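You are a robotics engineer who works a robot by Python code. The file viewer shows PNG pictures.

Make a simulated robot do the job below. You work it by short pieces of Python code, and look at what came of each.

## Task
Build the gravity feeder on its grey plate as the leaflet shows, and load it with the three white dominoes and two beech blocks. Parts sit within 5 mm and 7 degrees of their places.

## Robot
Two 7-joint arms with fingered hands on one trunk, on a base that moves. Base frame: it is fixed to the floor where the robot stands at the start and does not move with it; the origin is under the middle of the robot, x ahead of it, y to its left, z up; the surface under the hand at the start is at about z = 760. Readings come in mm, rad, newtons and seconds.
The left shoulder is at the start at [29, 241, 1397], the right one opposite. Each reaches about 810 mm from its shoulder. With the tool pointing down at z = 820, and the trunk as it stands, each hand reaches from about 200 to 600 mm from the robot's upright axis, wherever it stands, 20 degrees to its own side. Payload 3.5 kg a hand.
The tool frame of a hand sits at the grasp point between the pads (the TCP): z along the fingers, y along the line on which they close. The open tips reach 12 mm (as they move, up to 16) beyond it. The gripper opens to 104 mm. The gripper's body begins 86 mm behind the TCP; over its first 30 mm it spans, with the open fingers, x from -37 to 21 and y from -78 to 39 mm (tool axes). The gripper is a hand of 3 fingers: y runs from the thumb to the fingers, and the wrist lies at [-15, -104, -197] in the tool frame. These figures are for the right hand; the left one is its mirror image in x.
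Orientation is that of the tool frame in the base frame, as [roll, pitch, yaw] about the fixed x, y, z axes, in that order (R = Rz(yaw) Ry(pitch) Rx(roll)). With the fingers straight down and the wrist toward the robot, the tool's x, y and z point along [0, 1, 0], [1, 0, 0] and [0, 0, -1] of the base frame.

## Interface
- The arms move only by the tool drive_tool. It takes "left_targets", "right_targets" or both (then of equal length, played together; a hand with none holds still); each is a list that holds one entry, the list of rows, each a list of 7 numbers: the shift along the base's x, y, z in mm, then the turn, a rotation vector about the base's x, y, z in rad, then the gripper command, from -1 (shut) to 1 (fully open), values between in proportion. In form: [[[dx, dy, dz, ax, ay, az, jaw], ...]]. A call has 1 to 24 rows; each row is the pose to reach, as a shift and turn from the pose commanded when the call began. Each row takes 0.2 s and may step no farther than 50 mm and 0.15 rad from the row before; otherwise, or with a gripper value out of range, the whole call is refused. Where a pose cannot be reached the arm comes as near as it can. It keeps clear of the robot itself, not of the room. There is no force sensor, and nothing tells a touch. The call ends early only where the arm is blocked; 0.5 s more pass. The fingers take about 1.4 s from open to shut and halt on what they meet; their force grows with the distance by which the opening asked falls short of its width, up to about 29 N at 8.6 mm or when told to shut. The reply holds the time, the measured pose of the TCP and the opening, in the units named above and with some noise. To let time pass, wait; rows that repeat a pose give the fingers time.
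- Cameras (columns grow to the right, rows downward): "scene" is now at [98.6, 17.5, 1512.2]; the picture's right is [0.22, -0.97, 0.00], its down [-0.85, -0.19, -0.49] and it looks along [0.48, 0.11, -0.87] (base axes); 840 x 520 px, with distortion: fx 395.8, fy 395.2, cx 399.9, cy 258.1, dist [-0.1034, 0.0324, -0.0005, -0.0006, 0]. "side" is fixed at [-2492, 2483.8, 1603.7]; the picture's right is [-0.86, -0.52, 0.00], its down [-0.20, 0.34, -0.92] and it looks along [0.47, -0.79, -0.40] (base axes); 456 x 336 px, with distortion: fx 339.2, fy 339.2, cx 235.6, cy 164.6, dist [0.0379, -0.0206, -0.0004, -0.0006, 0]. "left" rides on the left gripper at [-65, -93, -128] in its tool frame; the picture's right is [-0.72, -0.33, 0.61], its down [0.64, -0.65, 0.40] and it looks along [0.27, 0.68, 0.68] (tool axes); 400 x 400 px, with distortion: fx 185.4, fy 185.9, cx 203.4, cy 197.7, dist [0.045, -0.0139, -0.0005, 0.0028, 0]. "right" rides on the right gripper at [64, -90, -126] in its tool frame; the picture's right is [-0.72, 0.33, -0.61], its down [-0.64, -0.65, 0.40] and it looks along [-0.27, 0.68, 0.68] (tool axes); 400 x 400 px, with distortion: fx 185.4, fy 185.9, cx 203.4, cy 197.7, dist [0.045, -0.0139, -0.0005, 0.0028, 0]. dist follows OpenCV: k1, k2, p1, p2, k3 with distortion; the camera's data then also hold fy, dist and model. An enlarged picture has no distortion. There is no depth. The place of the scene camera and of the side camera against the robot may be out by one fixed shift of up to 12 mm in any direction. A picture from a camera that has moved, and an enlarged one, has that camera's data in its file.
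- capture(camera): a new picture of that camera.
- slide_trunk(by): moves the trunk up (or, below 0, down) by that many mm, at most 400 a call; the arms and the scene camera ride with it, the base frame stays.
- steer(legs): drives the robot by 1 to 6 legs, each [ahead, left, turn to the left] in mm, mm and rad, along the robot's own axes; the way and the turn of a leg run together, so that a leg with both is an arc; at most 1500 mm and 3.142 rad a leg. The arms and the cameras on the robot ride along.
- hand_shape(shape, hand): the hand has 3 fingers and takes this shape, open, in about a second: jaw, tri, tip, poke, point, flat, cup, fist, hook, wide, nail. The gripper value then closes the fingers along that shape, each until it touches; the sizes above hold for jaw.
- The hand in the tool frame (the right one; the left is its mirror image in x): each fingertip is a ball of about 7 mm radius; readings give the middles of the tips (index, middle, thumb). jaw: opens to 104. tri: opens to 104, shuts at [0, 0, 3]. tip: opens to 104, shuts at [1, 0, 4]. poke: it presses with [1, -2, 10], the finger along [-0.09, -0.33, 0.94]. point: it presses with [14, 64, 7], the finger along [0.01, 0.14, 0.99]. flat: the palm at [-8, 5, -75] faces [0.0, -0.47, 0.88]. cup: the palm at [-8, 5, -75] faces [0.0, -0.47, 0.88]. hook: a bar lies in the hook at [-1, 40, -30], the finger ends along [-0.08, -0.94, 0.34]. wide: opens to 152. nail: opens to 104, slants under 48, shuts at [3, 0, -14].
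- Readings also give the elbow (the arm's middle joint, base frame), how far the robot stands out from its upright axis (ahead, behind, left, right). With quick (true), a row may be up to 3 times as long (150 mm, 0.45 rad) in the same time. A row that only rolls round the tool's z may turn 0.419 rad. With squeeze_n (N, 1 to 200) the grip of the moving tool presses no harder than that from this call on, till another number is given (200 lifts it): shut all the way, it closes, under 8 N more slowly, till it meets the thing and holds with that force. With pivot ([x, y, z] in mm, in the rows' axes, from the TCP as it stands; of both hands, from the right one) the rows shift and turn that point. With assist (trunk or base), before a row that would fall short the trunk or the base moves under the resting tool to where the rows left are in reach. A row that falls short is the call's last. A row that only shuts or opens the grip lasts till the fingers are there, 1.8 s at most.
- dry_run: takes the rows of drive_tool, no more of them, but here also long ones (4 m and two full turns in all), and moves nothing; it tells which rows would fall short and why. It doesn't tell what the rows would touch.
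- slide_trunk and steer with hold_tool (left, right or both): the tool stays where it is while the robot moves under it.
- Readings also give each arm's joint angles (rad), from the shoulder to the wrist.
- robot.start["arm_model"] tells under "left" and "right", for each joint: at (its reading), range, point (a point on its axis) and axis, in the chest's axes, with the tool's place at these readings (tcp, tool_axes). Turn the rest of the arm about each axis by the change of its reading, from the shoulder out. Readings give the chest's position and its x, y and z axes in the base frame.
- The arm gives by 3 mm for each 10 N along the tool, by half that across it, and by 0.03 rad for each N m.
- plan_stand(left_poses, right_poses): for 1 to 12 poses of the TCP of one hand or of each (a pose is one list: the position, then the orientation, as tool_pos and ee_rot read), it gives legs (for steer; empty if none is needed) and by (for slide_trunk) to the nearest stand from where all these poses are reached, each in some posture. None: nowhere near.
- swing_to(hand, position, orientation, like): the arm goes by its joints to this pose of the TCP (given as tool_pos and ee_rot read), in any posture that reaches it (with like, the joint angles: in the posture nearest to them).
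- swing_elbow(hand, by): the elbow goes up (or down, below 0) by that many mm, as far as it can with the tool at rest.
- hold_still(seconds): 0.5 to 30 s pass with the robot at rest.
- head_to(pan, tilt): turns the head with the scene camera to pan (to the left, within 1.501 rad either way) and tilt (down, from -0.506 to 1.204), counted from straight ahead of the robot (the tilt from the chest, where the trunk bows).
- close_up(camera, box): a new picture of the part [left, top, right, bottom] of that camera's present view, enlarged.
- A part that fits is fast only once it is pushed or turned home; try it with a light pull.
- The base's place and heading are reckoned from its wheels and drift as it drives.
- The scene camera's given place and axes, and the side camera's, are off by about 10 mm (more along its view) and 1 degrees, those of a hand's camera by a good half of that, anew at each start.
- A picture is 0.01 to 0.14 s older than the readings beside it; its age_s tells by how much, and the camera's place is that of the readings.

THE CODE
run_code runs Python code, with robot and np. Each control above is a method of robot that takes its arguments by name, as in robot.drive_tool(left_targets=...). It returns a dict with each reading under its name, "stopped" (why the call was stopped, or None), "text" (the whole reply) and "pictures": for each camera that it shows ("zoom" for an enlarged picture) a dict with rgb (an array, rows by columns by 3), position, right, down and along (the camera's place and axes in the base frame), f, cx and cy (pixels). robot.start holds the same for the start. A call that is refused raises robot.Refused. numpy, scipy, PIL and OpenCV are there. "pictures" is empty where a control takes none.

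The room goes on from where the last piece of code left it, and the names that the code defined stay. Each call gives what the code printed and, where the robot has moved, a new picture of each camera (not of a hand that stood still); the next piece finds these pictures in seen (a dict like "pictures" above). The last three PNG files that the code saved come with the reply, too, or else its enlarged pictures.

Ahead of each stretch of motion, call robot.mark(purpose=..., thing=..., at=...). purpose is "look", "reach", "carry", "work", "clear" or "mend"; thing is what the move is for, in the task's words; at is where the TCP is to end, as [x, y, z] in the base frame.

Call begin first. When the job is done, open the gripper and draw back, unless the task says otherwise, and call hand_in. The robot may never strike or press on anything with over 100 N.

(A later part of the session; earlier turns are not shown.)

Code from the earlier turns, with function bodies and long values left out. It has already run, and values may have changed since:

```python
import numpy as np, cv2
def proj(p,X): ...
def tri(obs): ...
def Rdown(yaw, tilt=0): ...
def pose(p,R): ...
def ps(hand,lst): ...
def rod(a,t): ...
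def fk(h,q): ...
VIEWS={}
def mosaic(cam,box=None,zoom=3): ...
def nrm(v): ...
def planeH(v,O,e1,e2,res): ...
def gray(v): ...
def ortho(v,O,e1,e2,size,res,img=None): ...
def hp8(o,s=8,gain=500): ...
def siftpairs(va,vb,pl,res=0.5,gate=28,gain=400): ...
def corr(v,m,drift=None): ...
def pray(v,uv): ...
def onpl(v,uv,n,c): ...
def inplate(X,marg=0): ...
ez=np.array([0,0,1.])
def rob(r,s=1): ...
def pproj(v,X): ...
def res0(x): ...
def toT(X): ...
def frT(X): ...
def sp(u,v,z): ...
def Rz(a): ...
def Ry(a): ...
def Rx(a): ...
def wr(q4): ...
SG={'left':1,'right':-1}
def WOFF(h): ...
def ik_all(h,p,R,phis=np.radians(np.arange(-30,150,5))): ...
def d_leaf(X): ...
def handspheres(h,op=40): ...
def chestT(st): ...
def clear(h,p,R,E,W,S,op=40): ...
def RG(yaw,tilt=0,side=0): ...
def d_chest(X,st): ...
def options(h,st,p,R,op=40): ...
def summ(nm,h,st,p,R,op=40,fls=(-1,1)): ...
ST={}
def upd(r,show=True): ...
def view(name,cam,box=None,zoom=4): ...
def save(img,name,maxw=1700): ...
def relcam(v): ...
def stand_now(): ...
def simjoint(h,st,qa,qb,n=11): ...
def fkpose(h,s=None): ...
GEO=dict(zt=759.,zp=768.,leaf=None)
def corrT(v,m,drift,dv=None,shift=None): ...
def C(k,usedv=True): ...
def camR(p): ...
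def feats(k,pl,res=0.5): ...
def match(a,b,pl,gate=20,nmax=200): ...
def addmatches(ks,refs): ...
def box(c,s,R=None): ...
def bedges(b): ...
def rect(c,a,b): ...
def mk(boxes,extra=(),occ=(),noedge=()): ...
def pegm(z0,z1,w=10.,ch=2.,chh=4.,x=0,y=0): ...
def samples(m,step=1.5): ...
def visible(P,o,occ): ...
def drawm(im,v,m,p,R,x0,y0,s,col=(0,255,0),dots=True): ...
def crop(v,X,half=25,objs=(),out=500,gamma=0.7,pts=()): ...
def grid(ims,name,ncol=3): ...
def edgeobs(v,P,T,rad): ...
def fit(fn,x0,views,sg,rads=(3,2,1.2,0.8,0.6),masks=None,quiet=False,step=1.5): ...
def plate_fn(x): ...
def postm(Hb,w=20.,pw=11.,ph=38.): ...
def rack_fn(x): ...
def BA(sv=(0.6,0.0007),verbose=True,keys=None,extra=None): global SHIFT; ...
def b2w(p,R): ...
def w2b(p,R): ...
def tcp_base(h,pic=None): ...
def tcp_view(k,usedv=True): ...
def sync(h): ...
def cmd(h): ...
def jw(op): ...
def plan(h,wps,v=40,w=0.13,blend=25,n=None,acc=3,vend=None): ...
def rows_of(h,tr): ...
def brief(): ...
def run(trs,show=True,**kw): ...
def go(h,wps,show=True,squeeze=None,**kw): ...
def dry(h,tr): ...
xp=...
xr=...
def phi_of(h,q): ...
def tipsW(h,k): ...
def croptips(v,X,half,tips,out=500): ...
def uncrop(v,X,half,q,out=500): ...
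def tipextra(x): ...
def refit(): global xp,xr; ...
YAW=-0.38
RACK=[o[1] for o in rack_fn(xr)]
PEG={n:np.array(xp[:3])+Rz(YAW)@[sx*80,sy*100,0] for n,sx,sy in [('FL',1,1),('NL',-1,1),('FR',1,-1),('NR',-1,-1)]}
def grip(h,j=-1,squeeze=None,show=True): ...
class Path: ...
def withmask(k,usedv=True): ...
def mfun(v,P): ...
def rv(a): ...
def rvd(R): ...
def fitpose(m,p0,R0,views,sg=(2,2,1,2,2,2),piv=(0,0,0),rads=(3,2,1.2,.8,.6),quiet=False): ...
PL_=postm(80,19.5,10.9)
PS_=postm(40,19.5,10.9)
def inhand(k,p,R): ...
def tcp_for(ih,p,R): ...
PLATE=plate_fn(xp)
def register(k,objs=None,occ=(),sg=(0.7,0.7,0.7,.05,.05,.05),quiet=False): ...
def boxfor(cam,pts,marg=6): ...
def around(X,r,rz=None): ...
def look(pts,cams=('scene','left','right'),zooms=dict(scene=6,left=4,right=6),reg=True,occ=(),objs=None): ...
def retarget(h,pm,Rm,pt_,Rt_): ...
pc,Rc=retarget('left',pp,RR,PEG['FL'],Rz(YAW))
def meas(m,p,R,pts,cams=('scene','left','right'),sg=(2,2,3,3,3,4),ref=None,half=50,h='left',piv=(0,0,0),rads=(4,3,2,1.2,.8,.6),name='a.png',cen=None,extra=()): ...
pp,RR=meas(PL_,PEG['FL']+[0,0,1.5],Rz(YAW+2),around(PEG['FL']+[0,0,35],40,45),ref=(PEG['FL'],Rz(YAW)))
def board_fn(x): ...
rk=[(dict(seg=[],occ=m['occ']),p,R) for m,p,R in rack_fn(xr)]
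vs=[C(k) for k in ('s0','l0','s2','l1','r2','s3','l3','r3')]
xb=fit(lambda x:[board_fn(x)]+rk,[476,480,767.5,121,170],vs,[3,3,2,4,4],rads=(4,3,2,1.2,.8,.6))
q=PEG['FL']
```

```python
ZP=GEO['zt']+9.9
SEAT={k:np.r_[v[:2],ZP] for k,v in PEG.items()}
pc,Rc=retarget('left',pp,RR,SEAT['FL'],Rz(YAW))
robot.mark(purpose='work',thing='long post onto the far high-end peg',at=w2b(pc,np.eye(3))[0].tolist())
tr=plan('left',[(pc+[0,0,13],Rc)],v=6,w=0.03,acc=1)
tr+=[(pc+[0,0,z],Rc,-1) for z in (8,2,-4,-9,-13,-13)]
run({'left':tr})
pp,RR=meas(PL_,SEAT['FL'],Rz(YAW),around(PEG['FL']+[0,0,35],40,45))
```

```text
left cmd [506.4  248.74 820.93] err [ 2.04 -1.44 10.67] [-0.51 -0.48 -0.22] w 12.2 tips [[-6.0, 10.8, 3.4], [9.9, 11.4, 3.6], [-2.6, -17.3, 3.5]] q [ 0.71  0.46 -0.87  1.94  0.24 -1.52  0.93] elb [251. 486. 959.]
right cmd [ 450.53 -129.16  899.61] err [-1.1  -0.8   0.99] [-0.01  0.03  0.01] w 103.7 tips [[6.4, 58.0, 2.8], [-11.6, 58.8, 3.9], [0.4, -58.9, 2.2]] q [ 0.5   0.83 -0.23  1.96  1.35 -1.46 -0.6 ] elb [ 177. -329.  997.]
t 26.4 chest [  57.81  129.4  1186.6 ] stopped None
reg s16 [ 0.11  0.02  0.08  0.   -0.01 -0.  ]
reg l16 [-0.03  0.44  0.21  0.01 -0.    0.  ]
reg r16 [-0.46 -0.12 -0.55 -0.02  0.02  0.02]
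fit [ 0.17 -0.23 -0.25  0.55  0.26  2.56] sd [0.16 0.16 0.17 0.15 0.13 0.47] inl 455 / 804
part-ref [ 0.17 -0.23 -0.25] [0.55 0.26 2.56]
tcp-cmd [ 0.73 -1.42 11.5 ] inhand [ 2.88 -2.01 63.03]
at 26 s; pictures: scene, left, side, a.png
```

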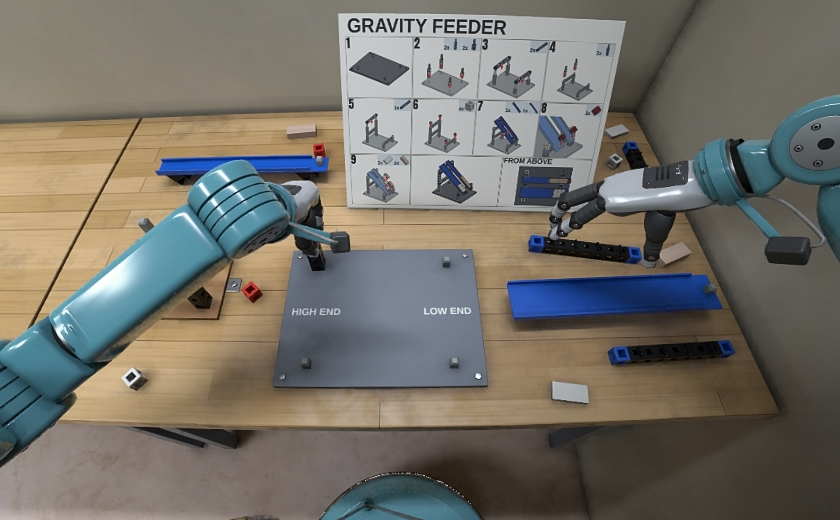

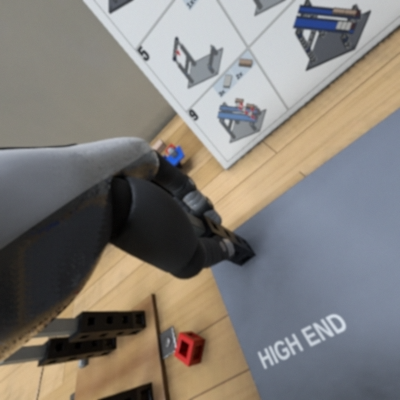

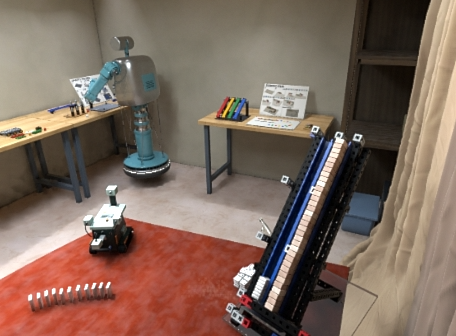

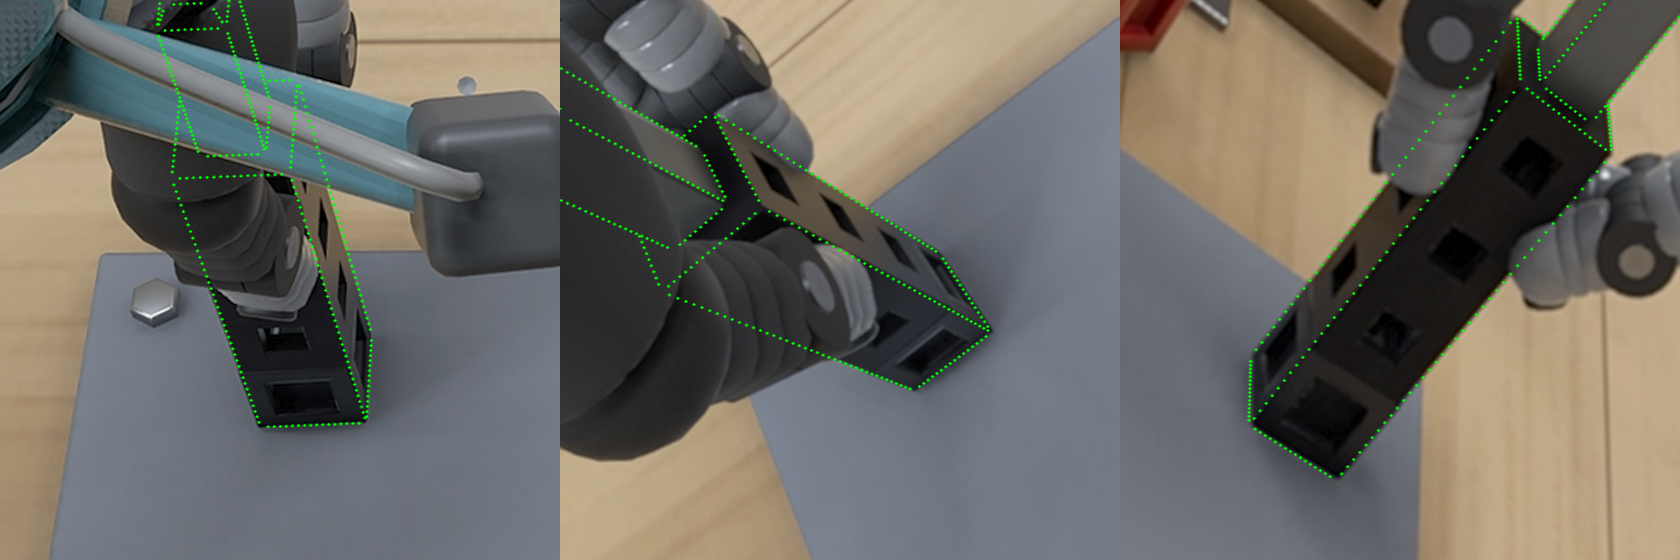

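```python
run({'left':[(pc+[0,0,z],Rc,-1) for z in (-6,0,2.2)]})
pp,RR=meas(PL_,SEAT['FL']+[0,0,1],Rz(YAW+2),around(PEG['FL']+[0,0,35],40,45),ref=(SEAT['FL'],Rz(YAW)))
```

```text
left cmd [506.4  248.74 836.13] err [ 1.84  0.1  -0.53] [-0.05 -0.03  0.07] w 11.1 tips [[-6.2, 11.5, 4.0], [9.9, 12.5, 3.4], [-2.6, -17.3, 3.5]] q [ 0.73  0.47 -0.89  1.95  0.26 -1.54  0.94] elb [251. 487. 963.]
right cmd [ 450.53 -129.16  899.61] err [-1.23  0.53  1.09] [-0.01  0.03  0.01] w 103.7 tips [[6.4, 58.0, 2.8], [-11.6, 58.8, 3.9], [0.4, -58.9, 2.2]] q [ 0.5   0.83 -0.23  1.96  1.35 -1.46 -0.6 ] elb [ 177. -329. 1000.]
t 27.3 chest [  60.36  128.87 1187.5 ] stopped None
reg s17 [ 0.14 -0.02  0.09 -0.   -0.01 -0.  ]
reg l17 [-0.28  0.41  0.05  0.01  0.01  0.  ]
reg r17 [-0.4   0.15 -0.01  0.    0.01  0.02]
fit [ 1.3   0.26  1.09 -0.67  0.24 -0.62] sd [0.18 0.17 0.17 0.17 0.14 0.46] inl 416 / 802
part-ref [1.3  0.26 2.09] [-0.67  0.25  1.38]
tcp-cmd [ 0.41  0.25 -0.16] inhand [ 1.52  0.04 64.23]
at 27 s; pictures: scene, left, side, a.png
```

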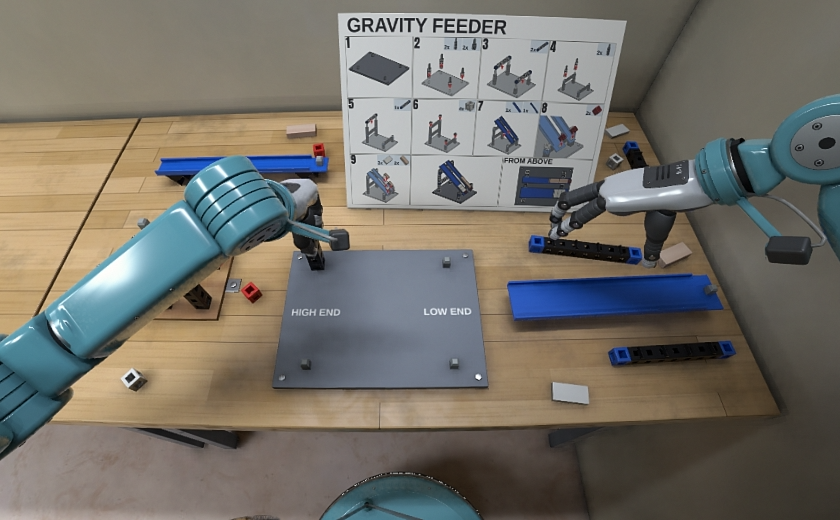

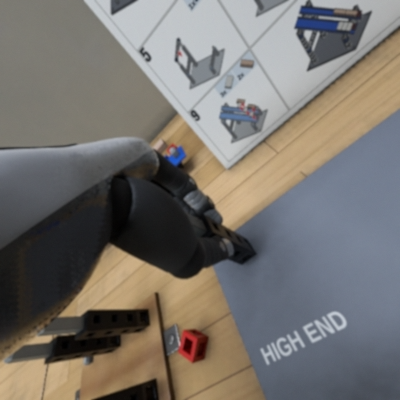

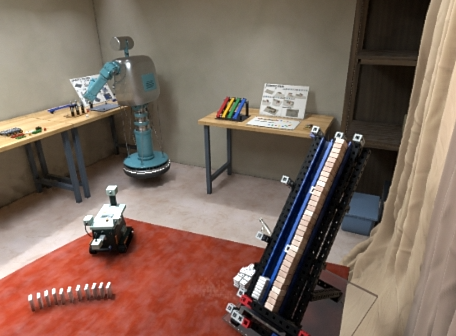

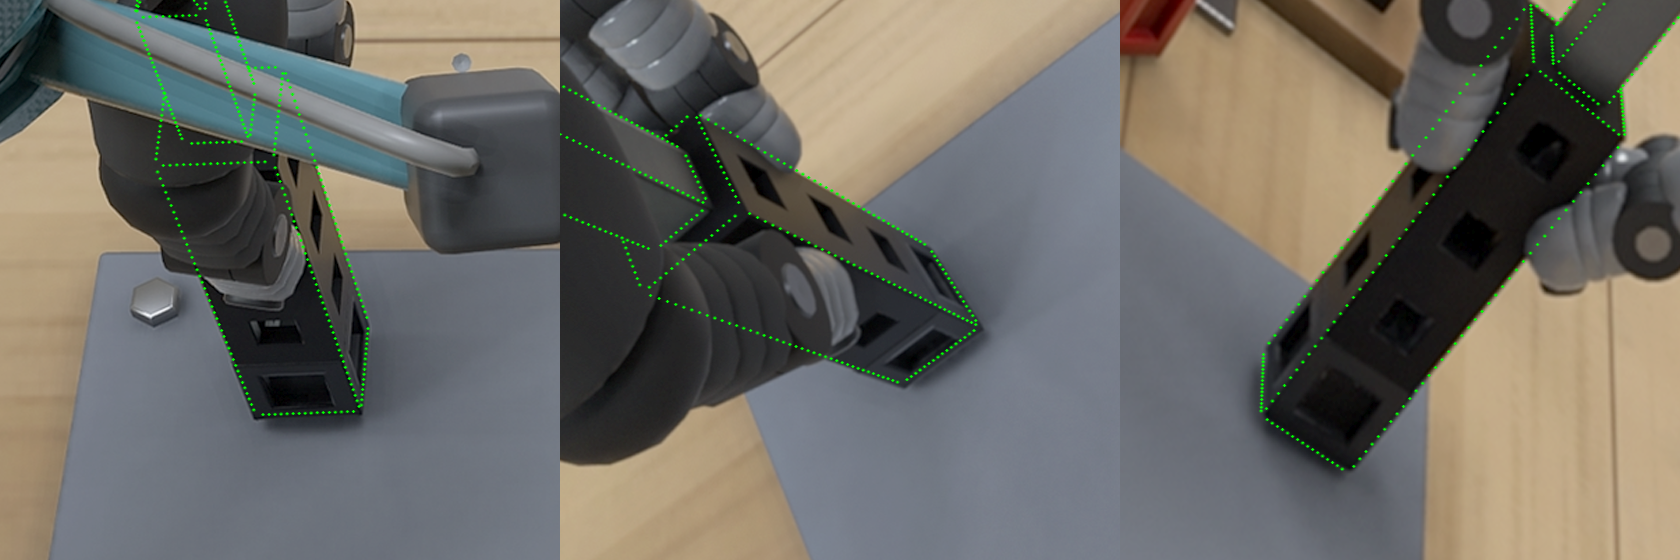

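```python
def mark(purpose,thing,p): robot.mark(purpose=purpose,thing=thing,at=w2b(np.array(p,float),np.eye(3))[0].tolist())
run({'left':[(pc+[0,0,-1.5],Rc,-1)]},False)
mark('clear','long post',pc+[0,0,90])
grip('left',jw(42),show=False)
g=RACK[4]+Rz(YAW)@[2.2,-2.3,64]
mark('reach','second long post',g)
go('left',[([pc[0],pc[1],930],RG(YAW)),([g[0],g[1],930],RG(YAW)),(g,RG(YAW))],v=[40,50,30],blend=[25,25],show=False)
grip('left',squeeze=12)
ks=look(around(RACK[4]+[0,0,55],35,60),('scene','left'),reg=False)
pp,RR=fitpose(PL_,RACK[4],Rz(YAW),[withmask(k) for k in ks],sg=(1,1,.5,2,2,2))
print(pp-RACK[4],rvd(RR@Rz(-YAW))); IH=inhand(ks[1],pp,RR); print(IH[0],tcp_view(ks[1])[0]-cmd('left')[0])
grid([crop(C(k),g+[0,0,-10],55,[(PL_,pp,RR)],600) for k in ks],'a.png',2)
```

```text
left cmd [513.37 477.72 831.84] err [ 0.55 -0.35  0.46] [-0.29 -0.15 -0.09] w 17.0 tips [[-7.1, 13.9, 3.9], [11.1, 12.8, 4.6], [0.5, -16.5, 3.3]] q [ 0.41  0.97 -0.43  1.9   0.66 -1.1   0.58] elb [ 156.  614. 1019.]
right cmd [ 450.53 -129.16  899.61] err [-1.22  0.63  0.79] [-0.02  0.16  0.01] w 103.7 tips [[6.4, 58.0, 2.8], [-11.6, 58.8, 3.9], [0.4, -58.9, 2.2]] q [ 0.5   0.83 -0.23  1.96  1.35 -1.46 -0.59] elb [ 176. -329.  996.]
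t 34.2 chest [  59.97  128.93 1186.2 ] stopped None
fit [-0.75 -1.55  0.3  -0.91  0.92  2.61] sd [0.31 0.27 0.4  0.23 0.24 0.68] inl 230 / 469
[-0.75 -1.55  0.3 ] [-0.91  0.92  2.61]
[ 1.68 -2.89 62.4 ] [-0.19 -0.7  -1.29]
at 34 s; pictures: scene, left, side, a.png
```

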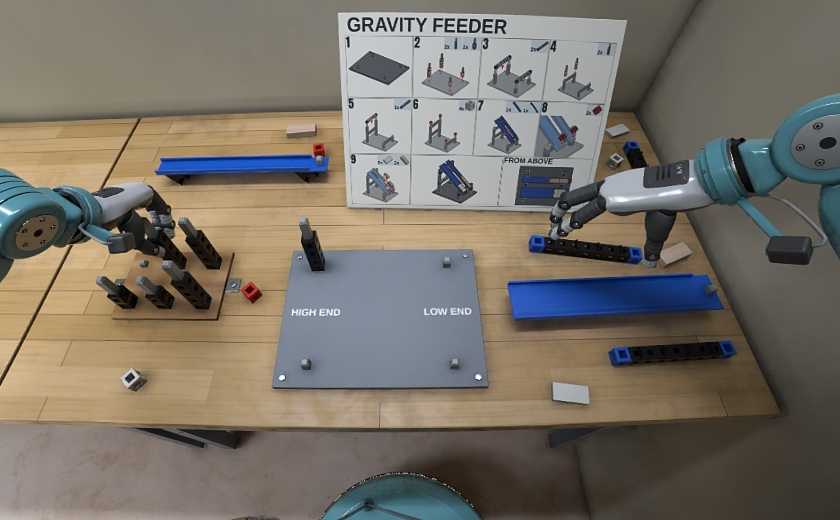

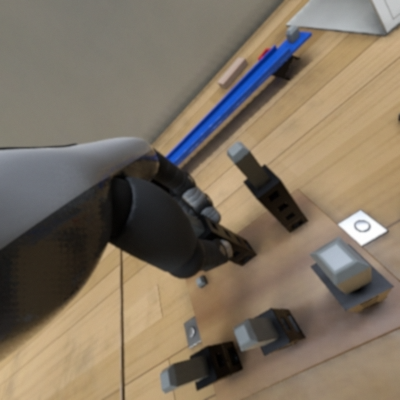

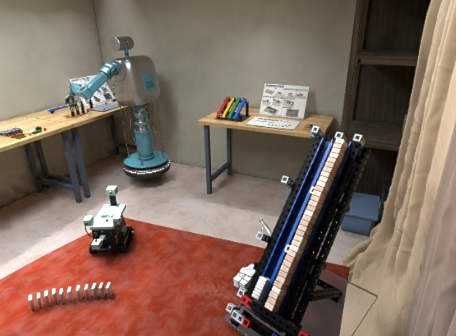

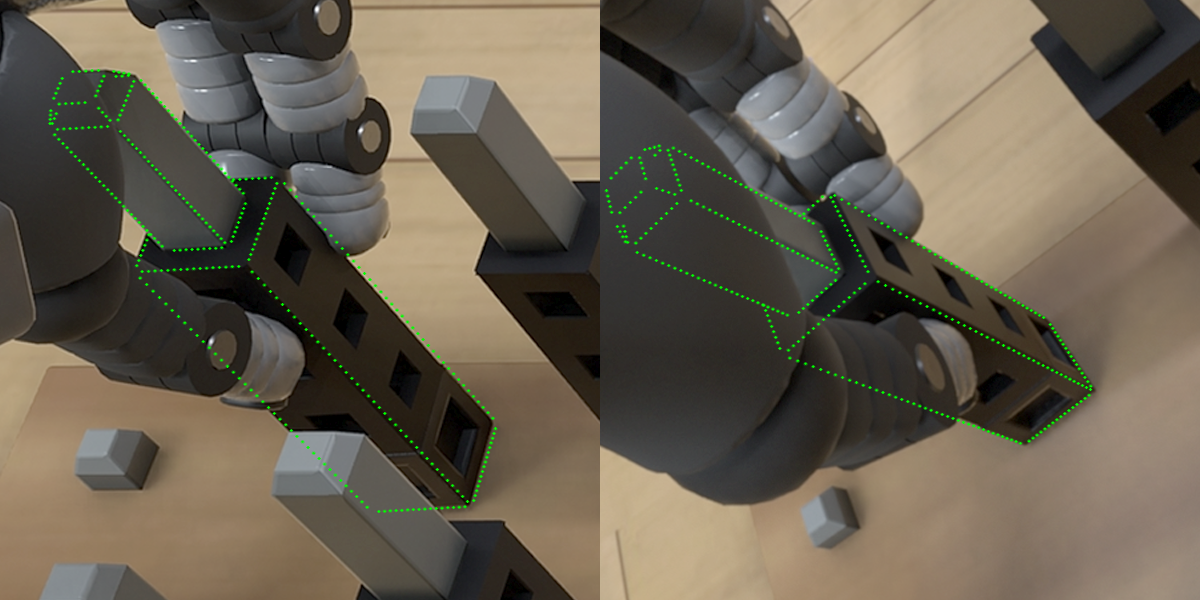

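```python
def chestT(st):
    X0,Y0,hd,dz=st; R=Rz(hd); k=-dz/210; return np.array([X0,Y0,1397+dz])+R@[9+41*k,0,0],R@Ry(1.43+6.75*k)
def stand_now():
    x,y,a=ST['robot x, y, heading']; c,Rc=b2w(np.array(ST['chest position']),np.array(ST['chest axes']).T); hd=np.degrees(np.arctan2(Rc[1,0],Rc[0,0])); dz=c[2]-1397
    o=c-Rz(hd)@[9-41*dz/210,0,0]; return (round(o[0],1),round(o[1],1),round(hd,2),round(dz,1))
def chk(nm,h,st,p,R,op=40,phi=46):
    c,Rc=chestT(st); p=np.array(p,float); d=np.linalg.norm((p+R@WOFF(h)-c)@Rc-[20,240.5*SG[h],0])
    o=[a for a in options(h,st,p,R,op) if a['q'][5]<0 and a['q'][1]<1.57]
    if not o: print(f'{nm:9s} d={d:.0f} NONE'); return
    a=min(o,key=lambda a:abs(a['phi']-phi)); print(f"{nm:9s} d={d:.0f} phi {a['phi']:.0f} q={np.round(a['q'],2)} mg {a['mg']:.2f} wall {a['wall']:.0f} elbwall {a['Ew'][1]+412-74:.0f} leaf {a['leaf']:.0f} back {a['back']:.0f} ch {a['chest']:.0f} E {a['Ew'].round()}")
st=stand_now(); print(st)
for nm,z in [('NL',64),('NL',205),('FL',205),('FR',24),('NR',24)]:
    for yaw in(0,-90): chk(nm+str(yaw),'left',st,SEAT[nm]+[0,0,z],RG(yaw))
chk('b1','right',st,(526,-178,772),RG(-9)); chk('b1up','right',st,(526,-178,900),RG(-9)); chk('b2','right',st,(351,-264,772),RG(1));chk('b2up','right',st,(351,-264,880),RG(1))
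chk('b2 t','right',st,(351,-214,772),RG(1))
chk('hi','right',st,(424,250,910),RG(90)); chk('lo','right',st,(424,50,825),RG(90))
```

```text
(np.float64(9.8), np.float64(129.2), np.float64(-0.28), np.float64(-210.8))
NL0       d=243 phi 45 q=[ 0.4   0.59 -1.03  2.48 -0.05 -1.79  1.12] mg 0.03 wall 569 elbwall 855 leaf 249 back 501 ch 13 E [164. 517. 932.]
NL-90     d=318 phi 45 q=[ 0.38  0.64 -0.52  2.19  1.15 -1.47 -0.69] mg 0.33 wall 606 elbwall 874 leaf 270 back 485 ch 116 E [164. 536. 945.]
NL0       d=190 NONE
NL-90     d=279 phi 45 q=[ 0.76  0.65 -0.47  2.34  1.46 -1.69 -0.32] mg 0.17 wall 606 elbwall 879 leaf 330 back 485 ch 100 E [246. 541. 995.]
FL0       d=336 phi 45 q=[ 0.95  0.39 -0.72  2.11  0.43 -1.95  0.89] mg 0.06 wall 568 elbwall 803 leaf 177 back 341 ch 95 E [ 304.  465. 1002.]
FL-90     d=439 phi 45 q=[ 1.09  0.49 -0.63  1.63  1.44 -1.65 -0.71] mg 0.35 wall 605 elbwall 834 leaf 192 back 325 ch 113 E [ 317.  496. 1041.]
FR0       d=480 phi 45 q=[ 0.85 -0.08 -1.17  1.4   0.03 -1.5   1.17] mg 0.32 wall 368 elbwall 657 leaf 78 back 343 ch 17 E [284. 319. 964.]
FR-90     d=524 phi 45 q=[ 0.98  0.01 -0.96  1.1   1.12 -1.18 -0.82] mg 0.41 wall 405 elbwall 686 leaf 100 back 327 ch 41 E [316. 348. 993.]
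NR0       d=392 phi 45 q=[ 0.7  -0.   -1.46  1.86 -0.09 -1.86  1.44] mg 0.15 wall 369 elbwall 677 leaf 229 back 503 ch 14 E [243. 339. 929.]
NR-90     d=400 phi 45 q=[ 0.71  0.22 -1.12  1.83  0.83 -1.24 -0.34] mg 0.62 wall 406 elbwall 746 leaf 257 back 487 ch 53 E [252. 408. 936.]
b1        d=409 phi 45 q=[ 0.38  0.63 -0.4   1.79  0.3  -1.21  0.65] mg 0.73 wall 69 elbwall 57 leaf 43 back 321 ch 117 E [ 162. -281.  946.]
b1up      d=358 phi 45 q=[ 0.57  0.72 -0.34  2.02  0.49 -1.56  0.66] mg 0.44 wall 46 elbwall 34 leaf 104 back 321 ch 132 E [ 199. -304.  983.]
b2        d=321 phi 45 q=[-0.4   0.53  0.37  2.18  0.63 -1.07  0.01] mg 0.34 wall 73 elbwall 66 leaf 215 back 495 ch 112 E [ -32. -272.  951.]
b2up      d=261 phi 45 q=[-0.36  0.66  0.56  2.41  0.81 -1.39  0.16] mg 0.10 wall 42 elbwall 30 leaf 250 back 495 ch 134 E [ -11. -308.  971.]
b2 t      d=297 phi 45 q=[-0.4   0.55  0.2   2.27  0.45 -1.09  0.21] mg 0.24 wall 76 elbwall 64 leaf 209 back 495 ch 113 E [ -29. -274.  951.]
hi        d=449 phi 45 q=[ 1.02 -0.01 -0.98  1.58  1.02 -1.42 -0.36] mg 0.39 wall 235 elbwall 252 leaf 238 back 406 ch 40 E [ 321.  -86. 1003.]
lo        d=399 phi 45 q=[ 0.67  0.48 -0.72  1.83  1.17 -1.41 -0.74] mg 0.59 wall 115 elbwall 103 leaf 187 back 406 ch 96 E [ 236. -235.  956.]
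at 34 s; pictures: none, as the robot has not moved
```

```python
OBS={}
def addobs(n,c,s,R=None): OBS[n]=box(c,s,Rz(YAW) if R is None else R)
for i in (0,3): addobs('rk%d'%i,RACK[i]+[0,0,59],(20,20,118))
for i in (1,2): addobs('rk%d'%i,RACK[i]+[0,0,39],(20,20,78))
addobs('FL',SEAT['FL']+[0,0,59],(20,20,118))
def dbox(X,b):
    q=abs((X-b['c'])@b['R'])-b['h']; return np.linalg.norm(np.maximum(q,0),axis=1)+np.minimum(q.max(1),0)
def handspheres(h,op=40):
    s=-SG[h]; a=op/2
    L=[((64,-90,-126),22),((70,-104,-140),22),((30,-100,-160),18),((-15,-104,-197),58),((-15,-71,-153),45),((-10,-45,-120),36),((-8,-15,-102),29),((-8,10,-88),24),((-5,-48,-72),20)]
    for x in(6,-11): L+=[((x,a+7,4),7.5),((x,a+12,-7),8),((x,20+a*0.8,-25),9),((x,24+a*0.6,-45),10),((x,24+a*0.3,-68),11)]
    L+=[((0,-a-8,3),7.5),((0,-a-15,-9),9),((0,-26-a*0.65,-27),11),((-2,-36-a*0.4,-48),15)]
    return np.array([(q[0]*s,q[1],q[2]) for q,r in L],float),np.array([r for q,r in L],float)
def check(h,tr,held=None,skip=(),phi=46,verbose=False):
    st=stand_now(); c,Rc=chestT(st); worst={}
    def put(k,v,i):
        if k not in worst or v<worst[k][0]: worst[k]=(round(float(v),2),i)
    for i,(p,R,j) in enumerate(tr):
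        op=max(20 if held is not None else 0,(j+1)*52); cs,r=handspheres(h,op); X=p+cs@R.T; rr=r
        o=[a for a in ik_all(h,(p-c)@Rc,Rc.T@R,np.radians([phi])) if a['q'][5]<0 and a['q'][1]<1.57]
        put('reach',581-np.linalg.norm((p+R@WOFF(h)-c)@Rc-[20,240.5*SG[h],0]),i)
        if not o: put('IK',-1,i)
        else:
            a=o[0]; put('mg',a['mg'],i); E,W,S=[c+Rc@a[k] for k in 'EWS']; t=np.linspace(0,1,7)[:,None]
            X=np.vstack([X,E+(W-E)*t,S+(E-S)*t[3:]]); rr=np.r_[r,[70,50,48,48,48,48,58],[55,55,55,70]]
            if verbose: print(i,p.round(),a['q'].round(2),E.round())
        put('chest',(d_chest(X[:-4] if o else X,st)-(rr[:-4] if o else rr)).min(),i)
        if held is not None: X=np.vstack([X,p+np.array(held[0])@R.T]); rr=np.r_[rr,np.full(len(held[0]),held[1])]
        put('wall',(X[:,1]+412-rr).min(),i); put('leaf',(d_leaf(X)-rr).min(),i); put('back',(903-X[:,0]-rr).min(),i); put('table',np.where(X[:,0]>230,X[:,2]-GEO['zt']-rr,999).min(),i)
        for n,b in OBS.items():
            if n not in skip: put(n,(dbox(X,b)-rr).min(),i)
    print(len(tr),'rows',{k:v for k,v in worst.items() if v[0]<60})
def heldline(ih,a,b,r,n=6): return ([ih[0]+ih[1]@(np.array(a)+(np.array(b)-np.array(a))*t) for t in np.linspace(0,1,n)],r)
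IH=(np.array([2.0,-2.0,63.8]),RG(0).T@rv([-0.3,0.3,2]))
ph,Rh=tcp_for(IH,SEAT['NL']+[0,0,23],Rz(YAW-90))
p0,R0=cmd('left')
tr=plan('left',[(p0+[0,0,18],R0),([p0[0],p0[1],972],RG(-8)),([400,350,972],RG(-62)),(ph+[0,0,50],Rh),(ph,Rh)],v=[14,40,45,45,22],blend=[5,25,50,25])
check('left',tr,heldline(IH,(0,0,10),(0,0,108),12))
mark('carry','second long post',ph-[0,0,23]); run({'left':tr})
```

```text
20 rows {'mg': (0.2, 14), 'table': (10.95, 0), 'rk0': (20.81, 8), 'rk3': (29.29, 6), 'rk1': (23.59, 0), 'rk2': (51.71, 0)}
left cmd [342.27 249.53 856.44] err [ 0.94 -0.62 -1.64] [ 0.09 -0.04  0.06] w 15.4 tips [[-7.1, 13.9, 3.9], [11.1, 12.8, 4.6], [-1.2, -15.9, 3.0]] q [ 0.58  0.8  -0.74  2.22  1.28 -1.31 -0.6 ] elb [198. 573. 990.]
right cmd [ 450.53 -129.16  899.61] err [-1.23  0.53  0.79] [-0.02  0.16  0.01] w 103.7 tips [[6.4, 58.0, 2.8], [-11.6, 58.8, 3.9], [0.4, -58.9, 2.2]] q [ 0.5   0.83 -0.23  1.96  1.35 -1.46 -0.59] elb [ 176. -329.  996.]
t 38.6 chest [  59.97  128.93 1186.2 ] stopped None
at 39 s; pictures: scene, left, side
```

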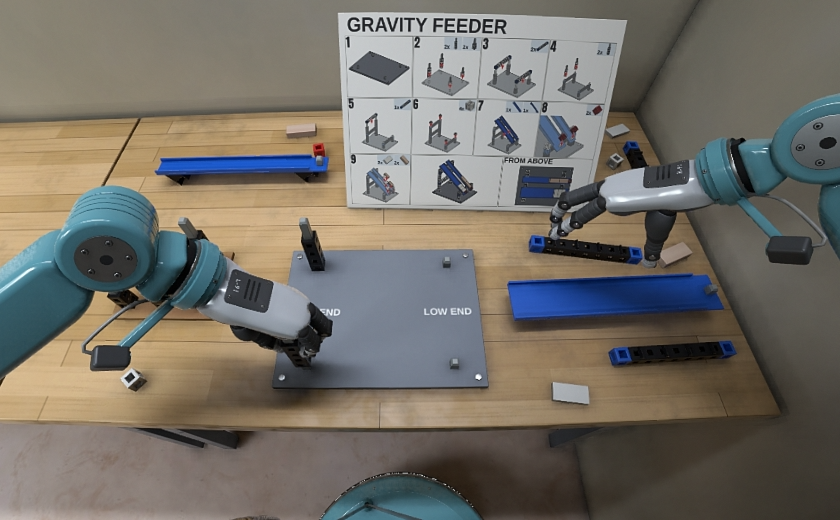

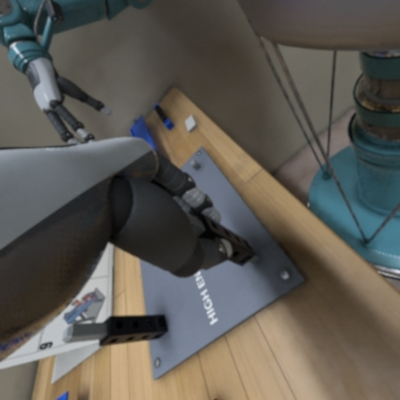

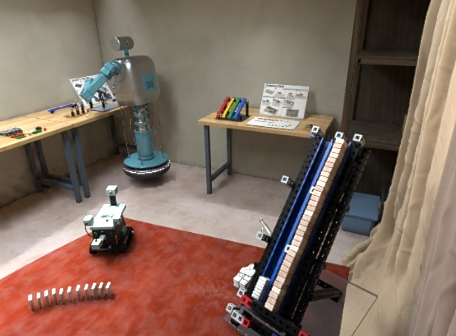

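```python
def heldpose(h,ih): p,R=cmd(h); return p+R@ih[0],R@ih[1]
pe,Re=heldpose('left',IH)
pp,RR=meas(PL_,pe,Re,around(SEAT['NL']+[0,0,45],45,55),sg=(3,3,2,4,4,6),ref=(SEAT['NL'],Rz(YAW-90)),half=60,extra=[PLATE])
view('lbody','left',[220,0,400,290],3); save(VIEWS['lbody']['rgb'],'b.png')
```

```text
reg s19 [ 0.12  0.04  0.06  0.   -0.01 -0.  ]
reg l19 [-0.7  -0.04 -0.59  0.01  0.02 -0.  ]
reg r19 [-0.64  0.    0.06  0.    0.02  0.02]
fit [ 1.25 -0.2  -0.76  0.86 -0.66  4.41] sd [0.17 0.2  0.24 0.19 0.15 0.57] inl 302 / 812
part-ref [ 1.25 -0.2  22.24] [ 0.86 -0.66  4.41]
tcp-cmd [ 0.7  -0.65 -1.17] inhand [ 2.53 -2.43 63.39]
at 39 s; pictures: a.png, b.png
```

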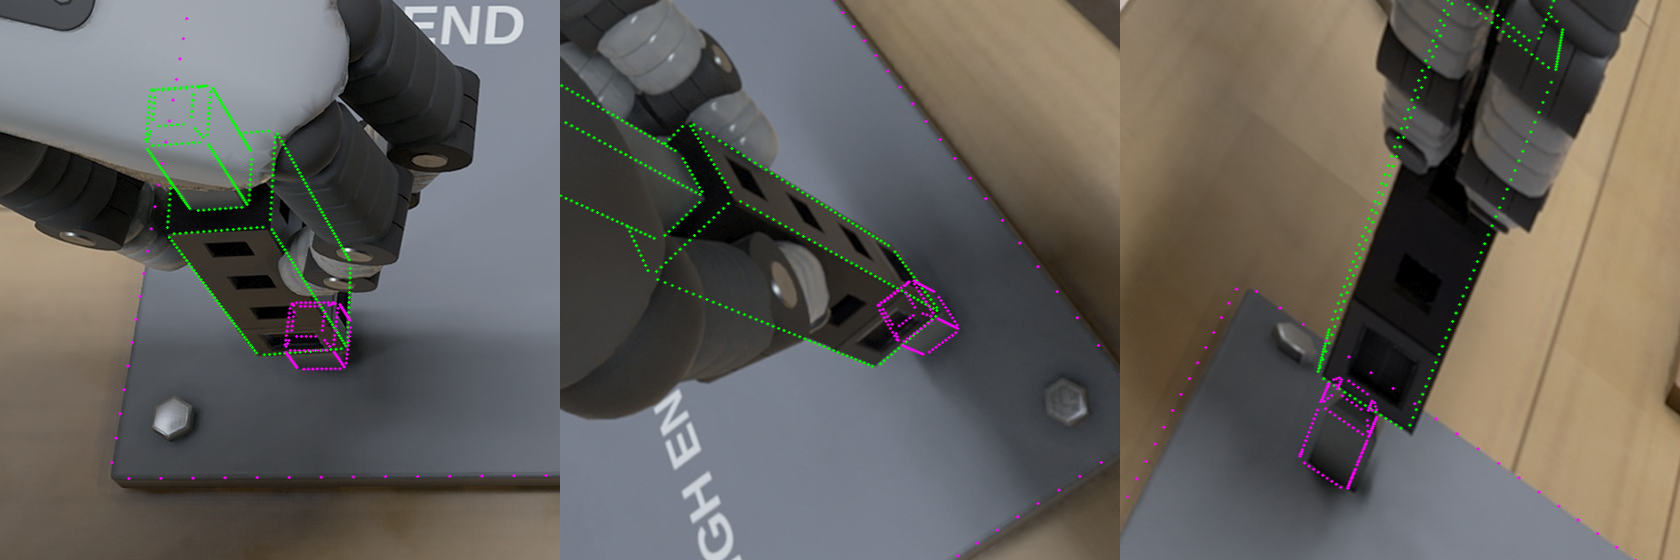

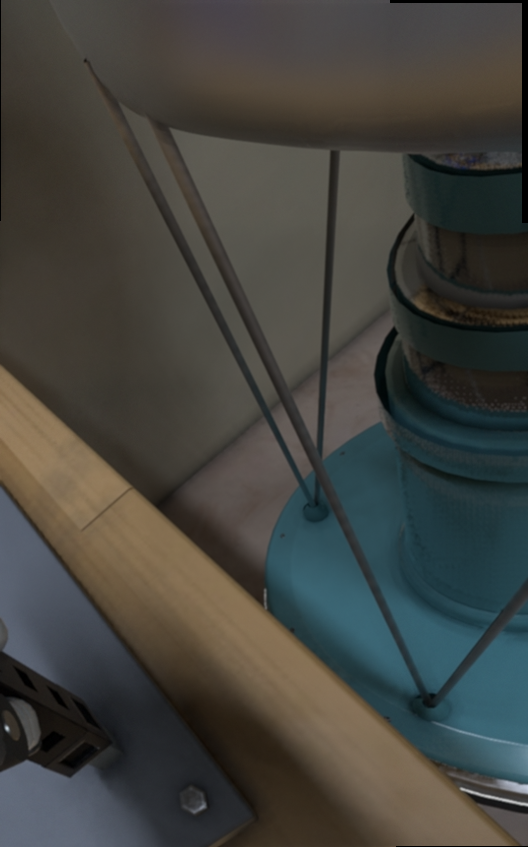

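```python
def insert(h,pp,RR,seat,Rs,hover,thing,over=2.0,v=6,ax=None):
    pc,Rc=retarget(h,pp,RR,seat,Rs); ax=ez if ax is None else ax
    mark('work',thing,pc)
    go(h,[(pc+ax*hover,Rc),(pc-ax*over,Rc)],v=[3,v],w=0.05,blend=1.5,acc=2); return pc,Rc
pc,Rc=insert('left',pp,RR,SEAT['NL'],Rz(YAW-90),20,'second long post onto the near high-end peg')
pp,RR=meas(PL_,SEAT['NL'],Rz(YAW-90),around(SEAT['NL']+[0,0,35],40,45))
```

```text
left cmd [341.69 250.95 832.25] err [ 1.08 -1.49  0.05] [0.11 0.23 0.06] w 14.9 tips [[-7.1, 13.9, 3.9], [11.1, 12.8, 4.6], [-0.5, -16.1, 3.5]] q [ 0.57  0.79 -0.77  2.14  1.33 -1.29 -0.74] elb [195. 567. 986.]
right cmd [ 450.53 -129.16  899.61] err [-1.33  0.54  0.79] [-0.06  0.06  0.01] w 103.7 tips [[6.4, 58.0, 2.8], [-11.6, 58.8, 3.9], [0.4, -58.9, 2.2]] q [ 0.5   0.83 -0.23  1.96  1.35 -1.46 -0.59] elb [ 176. -329.  996.]
t 40.4 chest [  59.76  128.85 1186.3 ] stopped None
reg s20 [ 0.14  0.02  0.04  0.   -0.01 -0.  ]
reg l20 [ 0.25  0.18 -0.29  0.01 -0.    0.  ]
reg r20 [-0.57  0.01  0.07  0.    0.01  0.02]
fit [ 1.74  0.28  0.18 -0.9  -0.28  0.25] sd [0.13 0.27 0.28 0.27 0.12 0.55] inl 273 / 773
part-ref [1.74 0.28 0.18] [-0.9  -0.28  0.25]
tcp-cmd [ 2.81 -1.47  1.32] inhand [ 2.13 -3.51 63.68]
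at 40 s; pictures: scene, left, side, a.png
```

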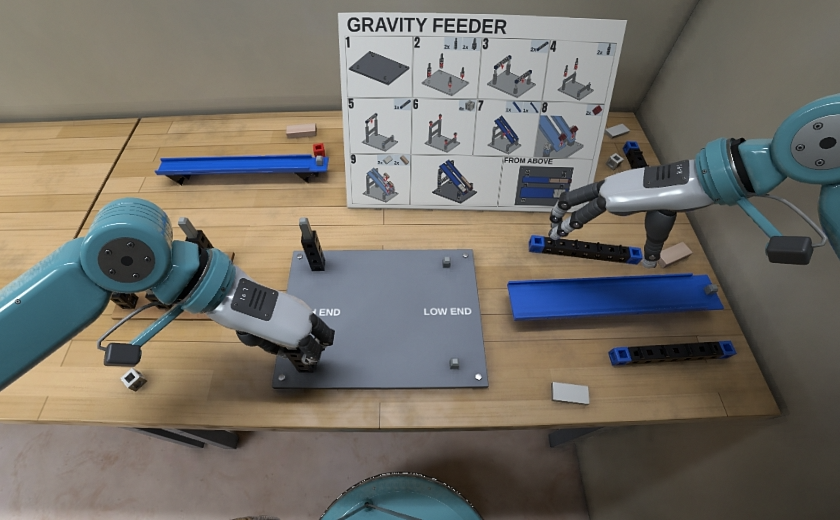

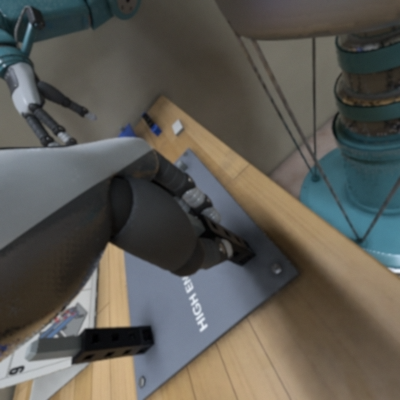

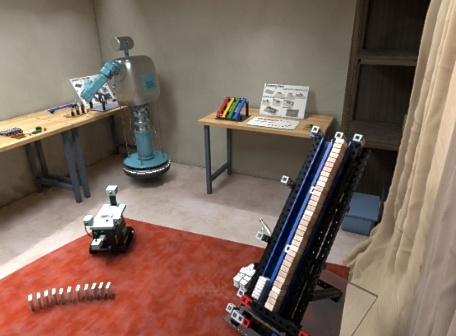

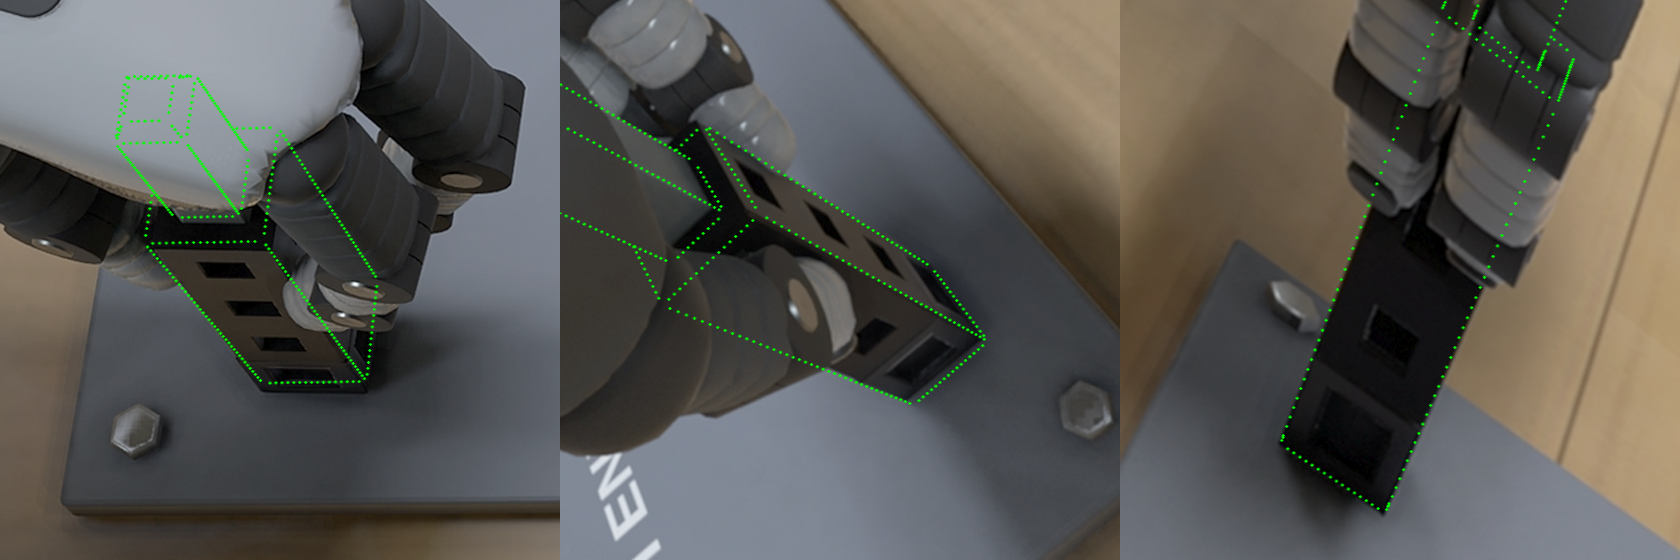

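```python
addobs('NL',SEAT['NL']+[0,0,59],(20,20,118))
mark('clear','long post',pc+[0,0,90])
grip('left',jw(42),show=False)
g=RACK[2]+Rz(YAW)@[1.8,-2.0,25]
tr=plan('left',[([pc[0],pc[1],928],None),([400,440,935],RG(-30)),([g[0],g[1],895],RG(YAW)),(g,RG(YAW))],v=[40,50,50,30],blend=[22,50,25])
check('left',tr,skip=('rk2',))
mark('reach','short post',g); run({'left':tr},False)
grip('left',squeeze=12)
ks=look(around(RACK[2]+[0,0,35],35,45),('scene','left'),reg=False)
pp,RR=fitpose(PS_,RACK[2],Rz(YAW),[withmask(k) for k in ks],sg=(1,1,.5,2,2,2))
print(pp-RACK[2],rvd(RR@Rz(-YAW))); IH=inhand(ks[1],pp,RR); print(IH[0],tcp_view(ks[1])[0]-cmd('left')[0])
grid([crop(C(k),g,45,[(PS_,pp,RR)],600) for k in ks],'a.png',2)
for n in ('FL','NL'): meas(PL_,SEAT[n],Rz(YAW),around(SEAT[n]+[0,0,55],40,65),('scene','right'),name=n+'.png',half=70)
```

```text
21 rows {'mg': (0.15, 10), 'table': (21.6, 20), 'rk0': (30.54, 12), 'rk1': (38.78, 20), 'NL': (10.02, 0)}
left cmd [443.33 538.49 792.84] err [ 0.84 -0.46 -0.84] [ 0.06  0.03 -0.15] w 16.6 tips [[-5.8, 15.1, 3.8], [11.2, 14.0, 4.0], [0.2, -15.1, 3.0]] q [ 0.13  1.34 -0.51  1.96  0.64 -0.68  0.83] elb [ 109.  660. 1102.]
right cmd [ 450.53 -129.16  899.61] err [-1.22  0.63  0.79] [-0.02  0.16  0.01] w 103.7 tips [[6.4, 58.0, 2.8], [-11.6, 58.8, 3.9], [0.4, -58.9, 2.2]] q [ 0.5   0.83 -0.23  1.96  1.35 -1.46 -0.6 ] elb [ 180. -330. 1000.]
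t 48.1 chest [  60.39  129.07 1187.7 ] stopped None
fit [ 0.44 -0.11  0.39  0.02  2.43 -1.59] sd [0.29 0.27 0.33 0.34 0.3  0.71] inl 255 / 371
[ 0.44 -0.11  0.39] [ 0.02  2.43 -1.59]
[ 3.51 -0.22 24.81] [-1.12 -1.64  0.2 ]
reg s22 [ 0.14 -0.    0.1   0.   -0.01 -0.  ]
reg r22 [-0.42  0.13 -0.06  0.    0.01  0.02]
fit [ 1.58  0.41 -0.61  0.01 -0.01  1.58] sd [0.17 0.21 0.16 0.16 0.14 0.49] inl 474 / 630
part-ref [ 1.58  0.41 -0.61] [ 0.01 -0.01  1.58]
reg s23 [ 0.11  0.02  0.04  0.   -0.01 -0.  ]
reg r23 [-0.12  0.03  0.07  0.    0.    0.  ]
fit [ 2.64  1.51 -1.15 -0.14 -0.02 -1.07] sd [0.12 0.2  0.18 0.15 0.09 0.42] inl 456 / 642
part-ref [ 2.64  1.51 -1.15] [-0.14 -0.02 -1.07]
at 48 s; pictures: scene, left, side, a.png, FL.png, NL.png
```

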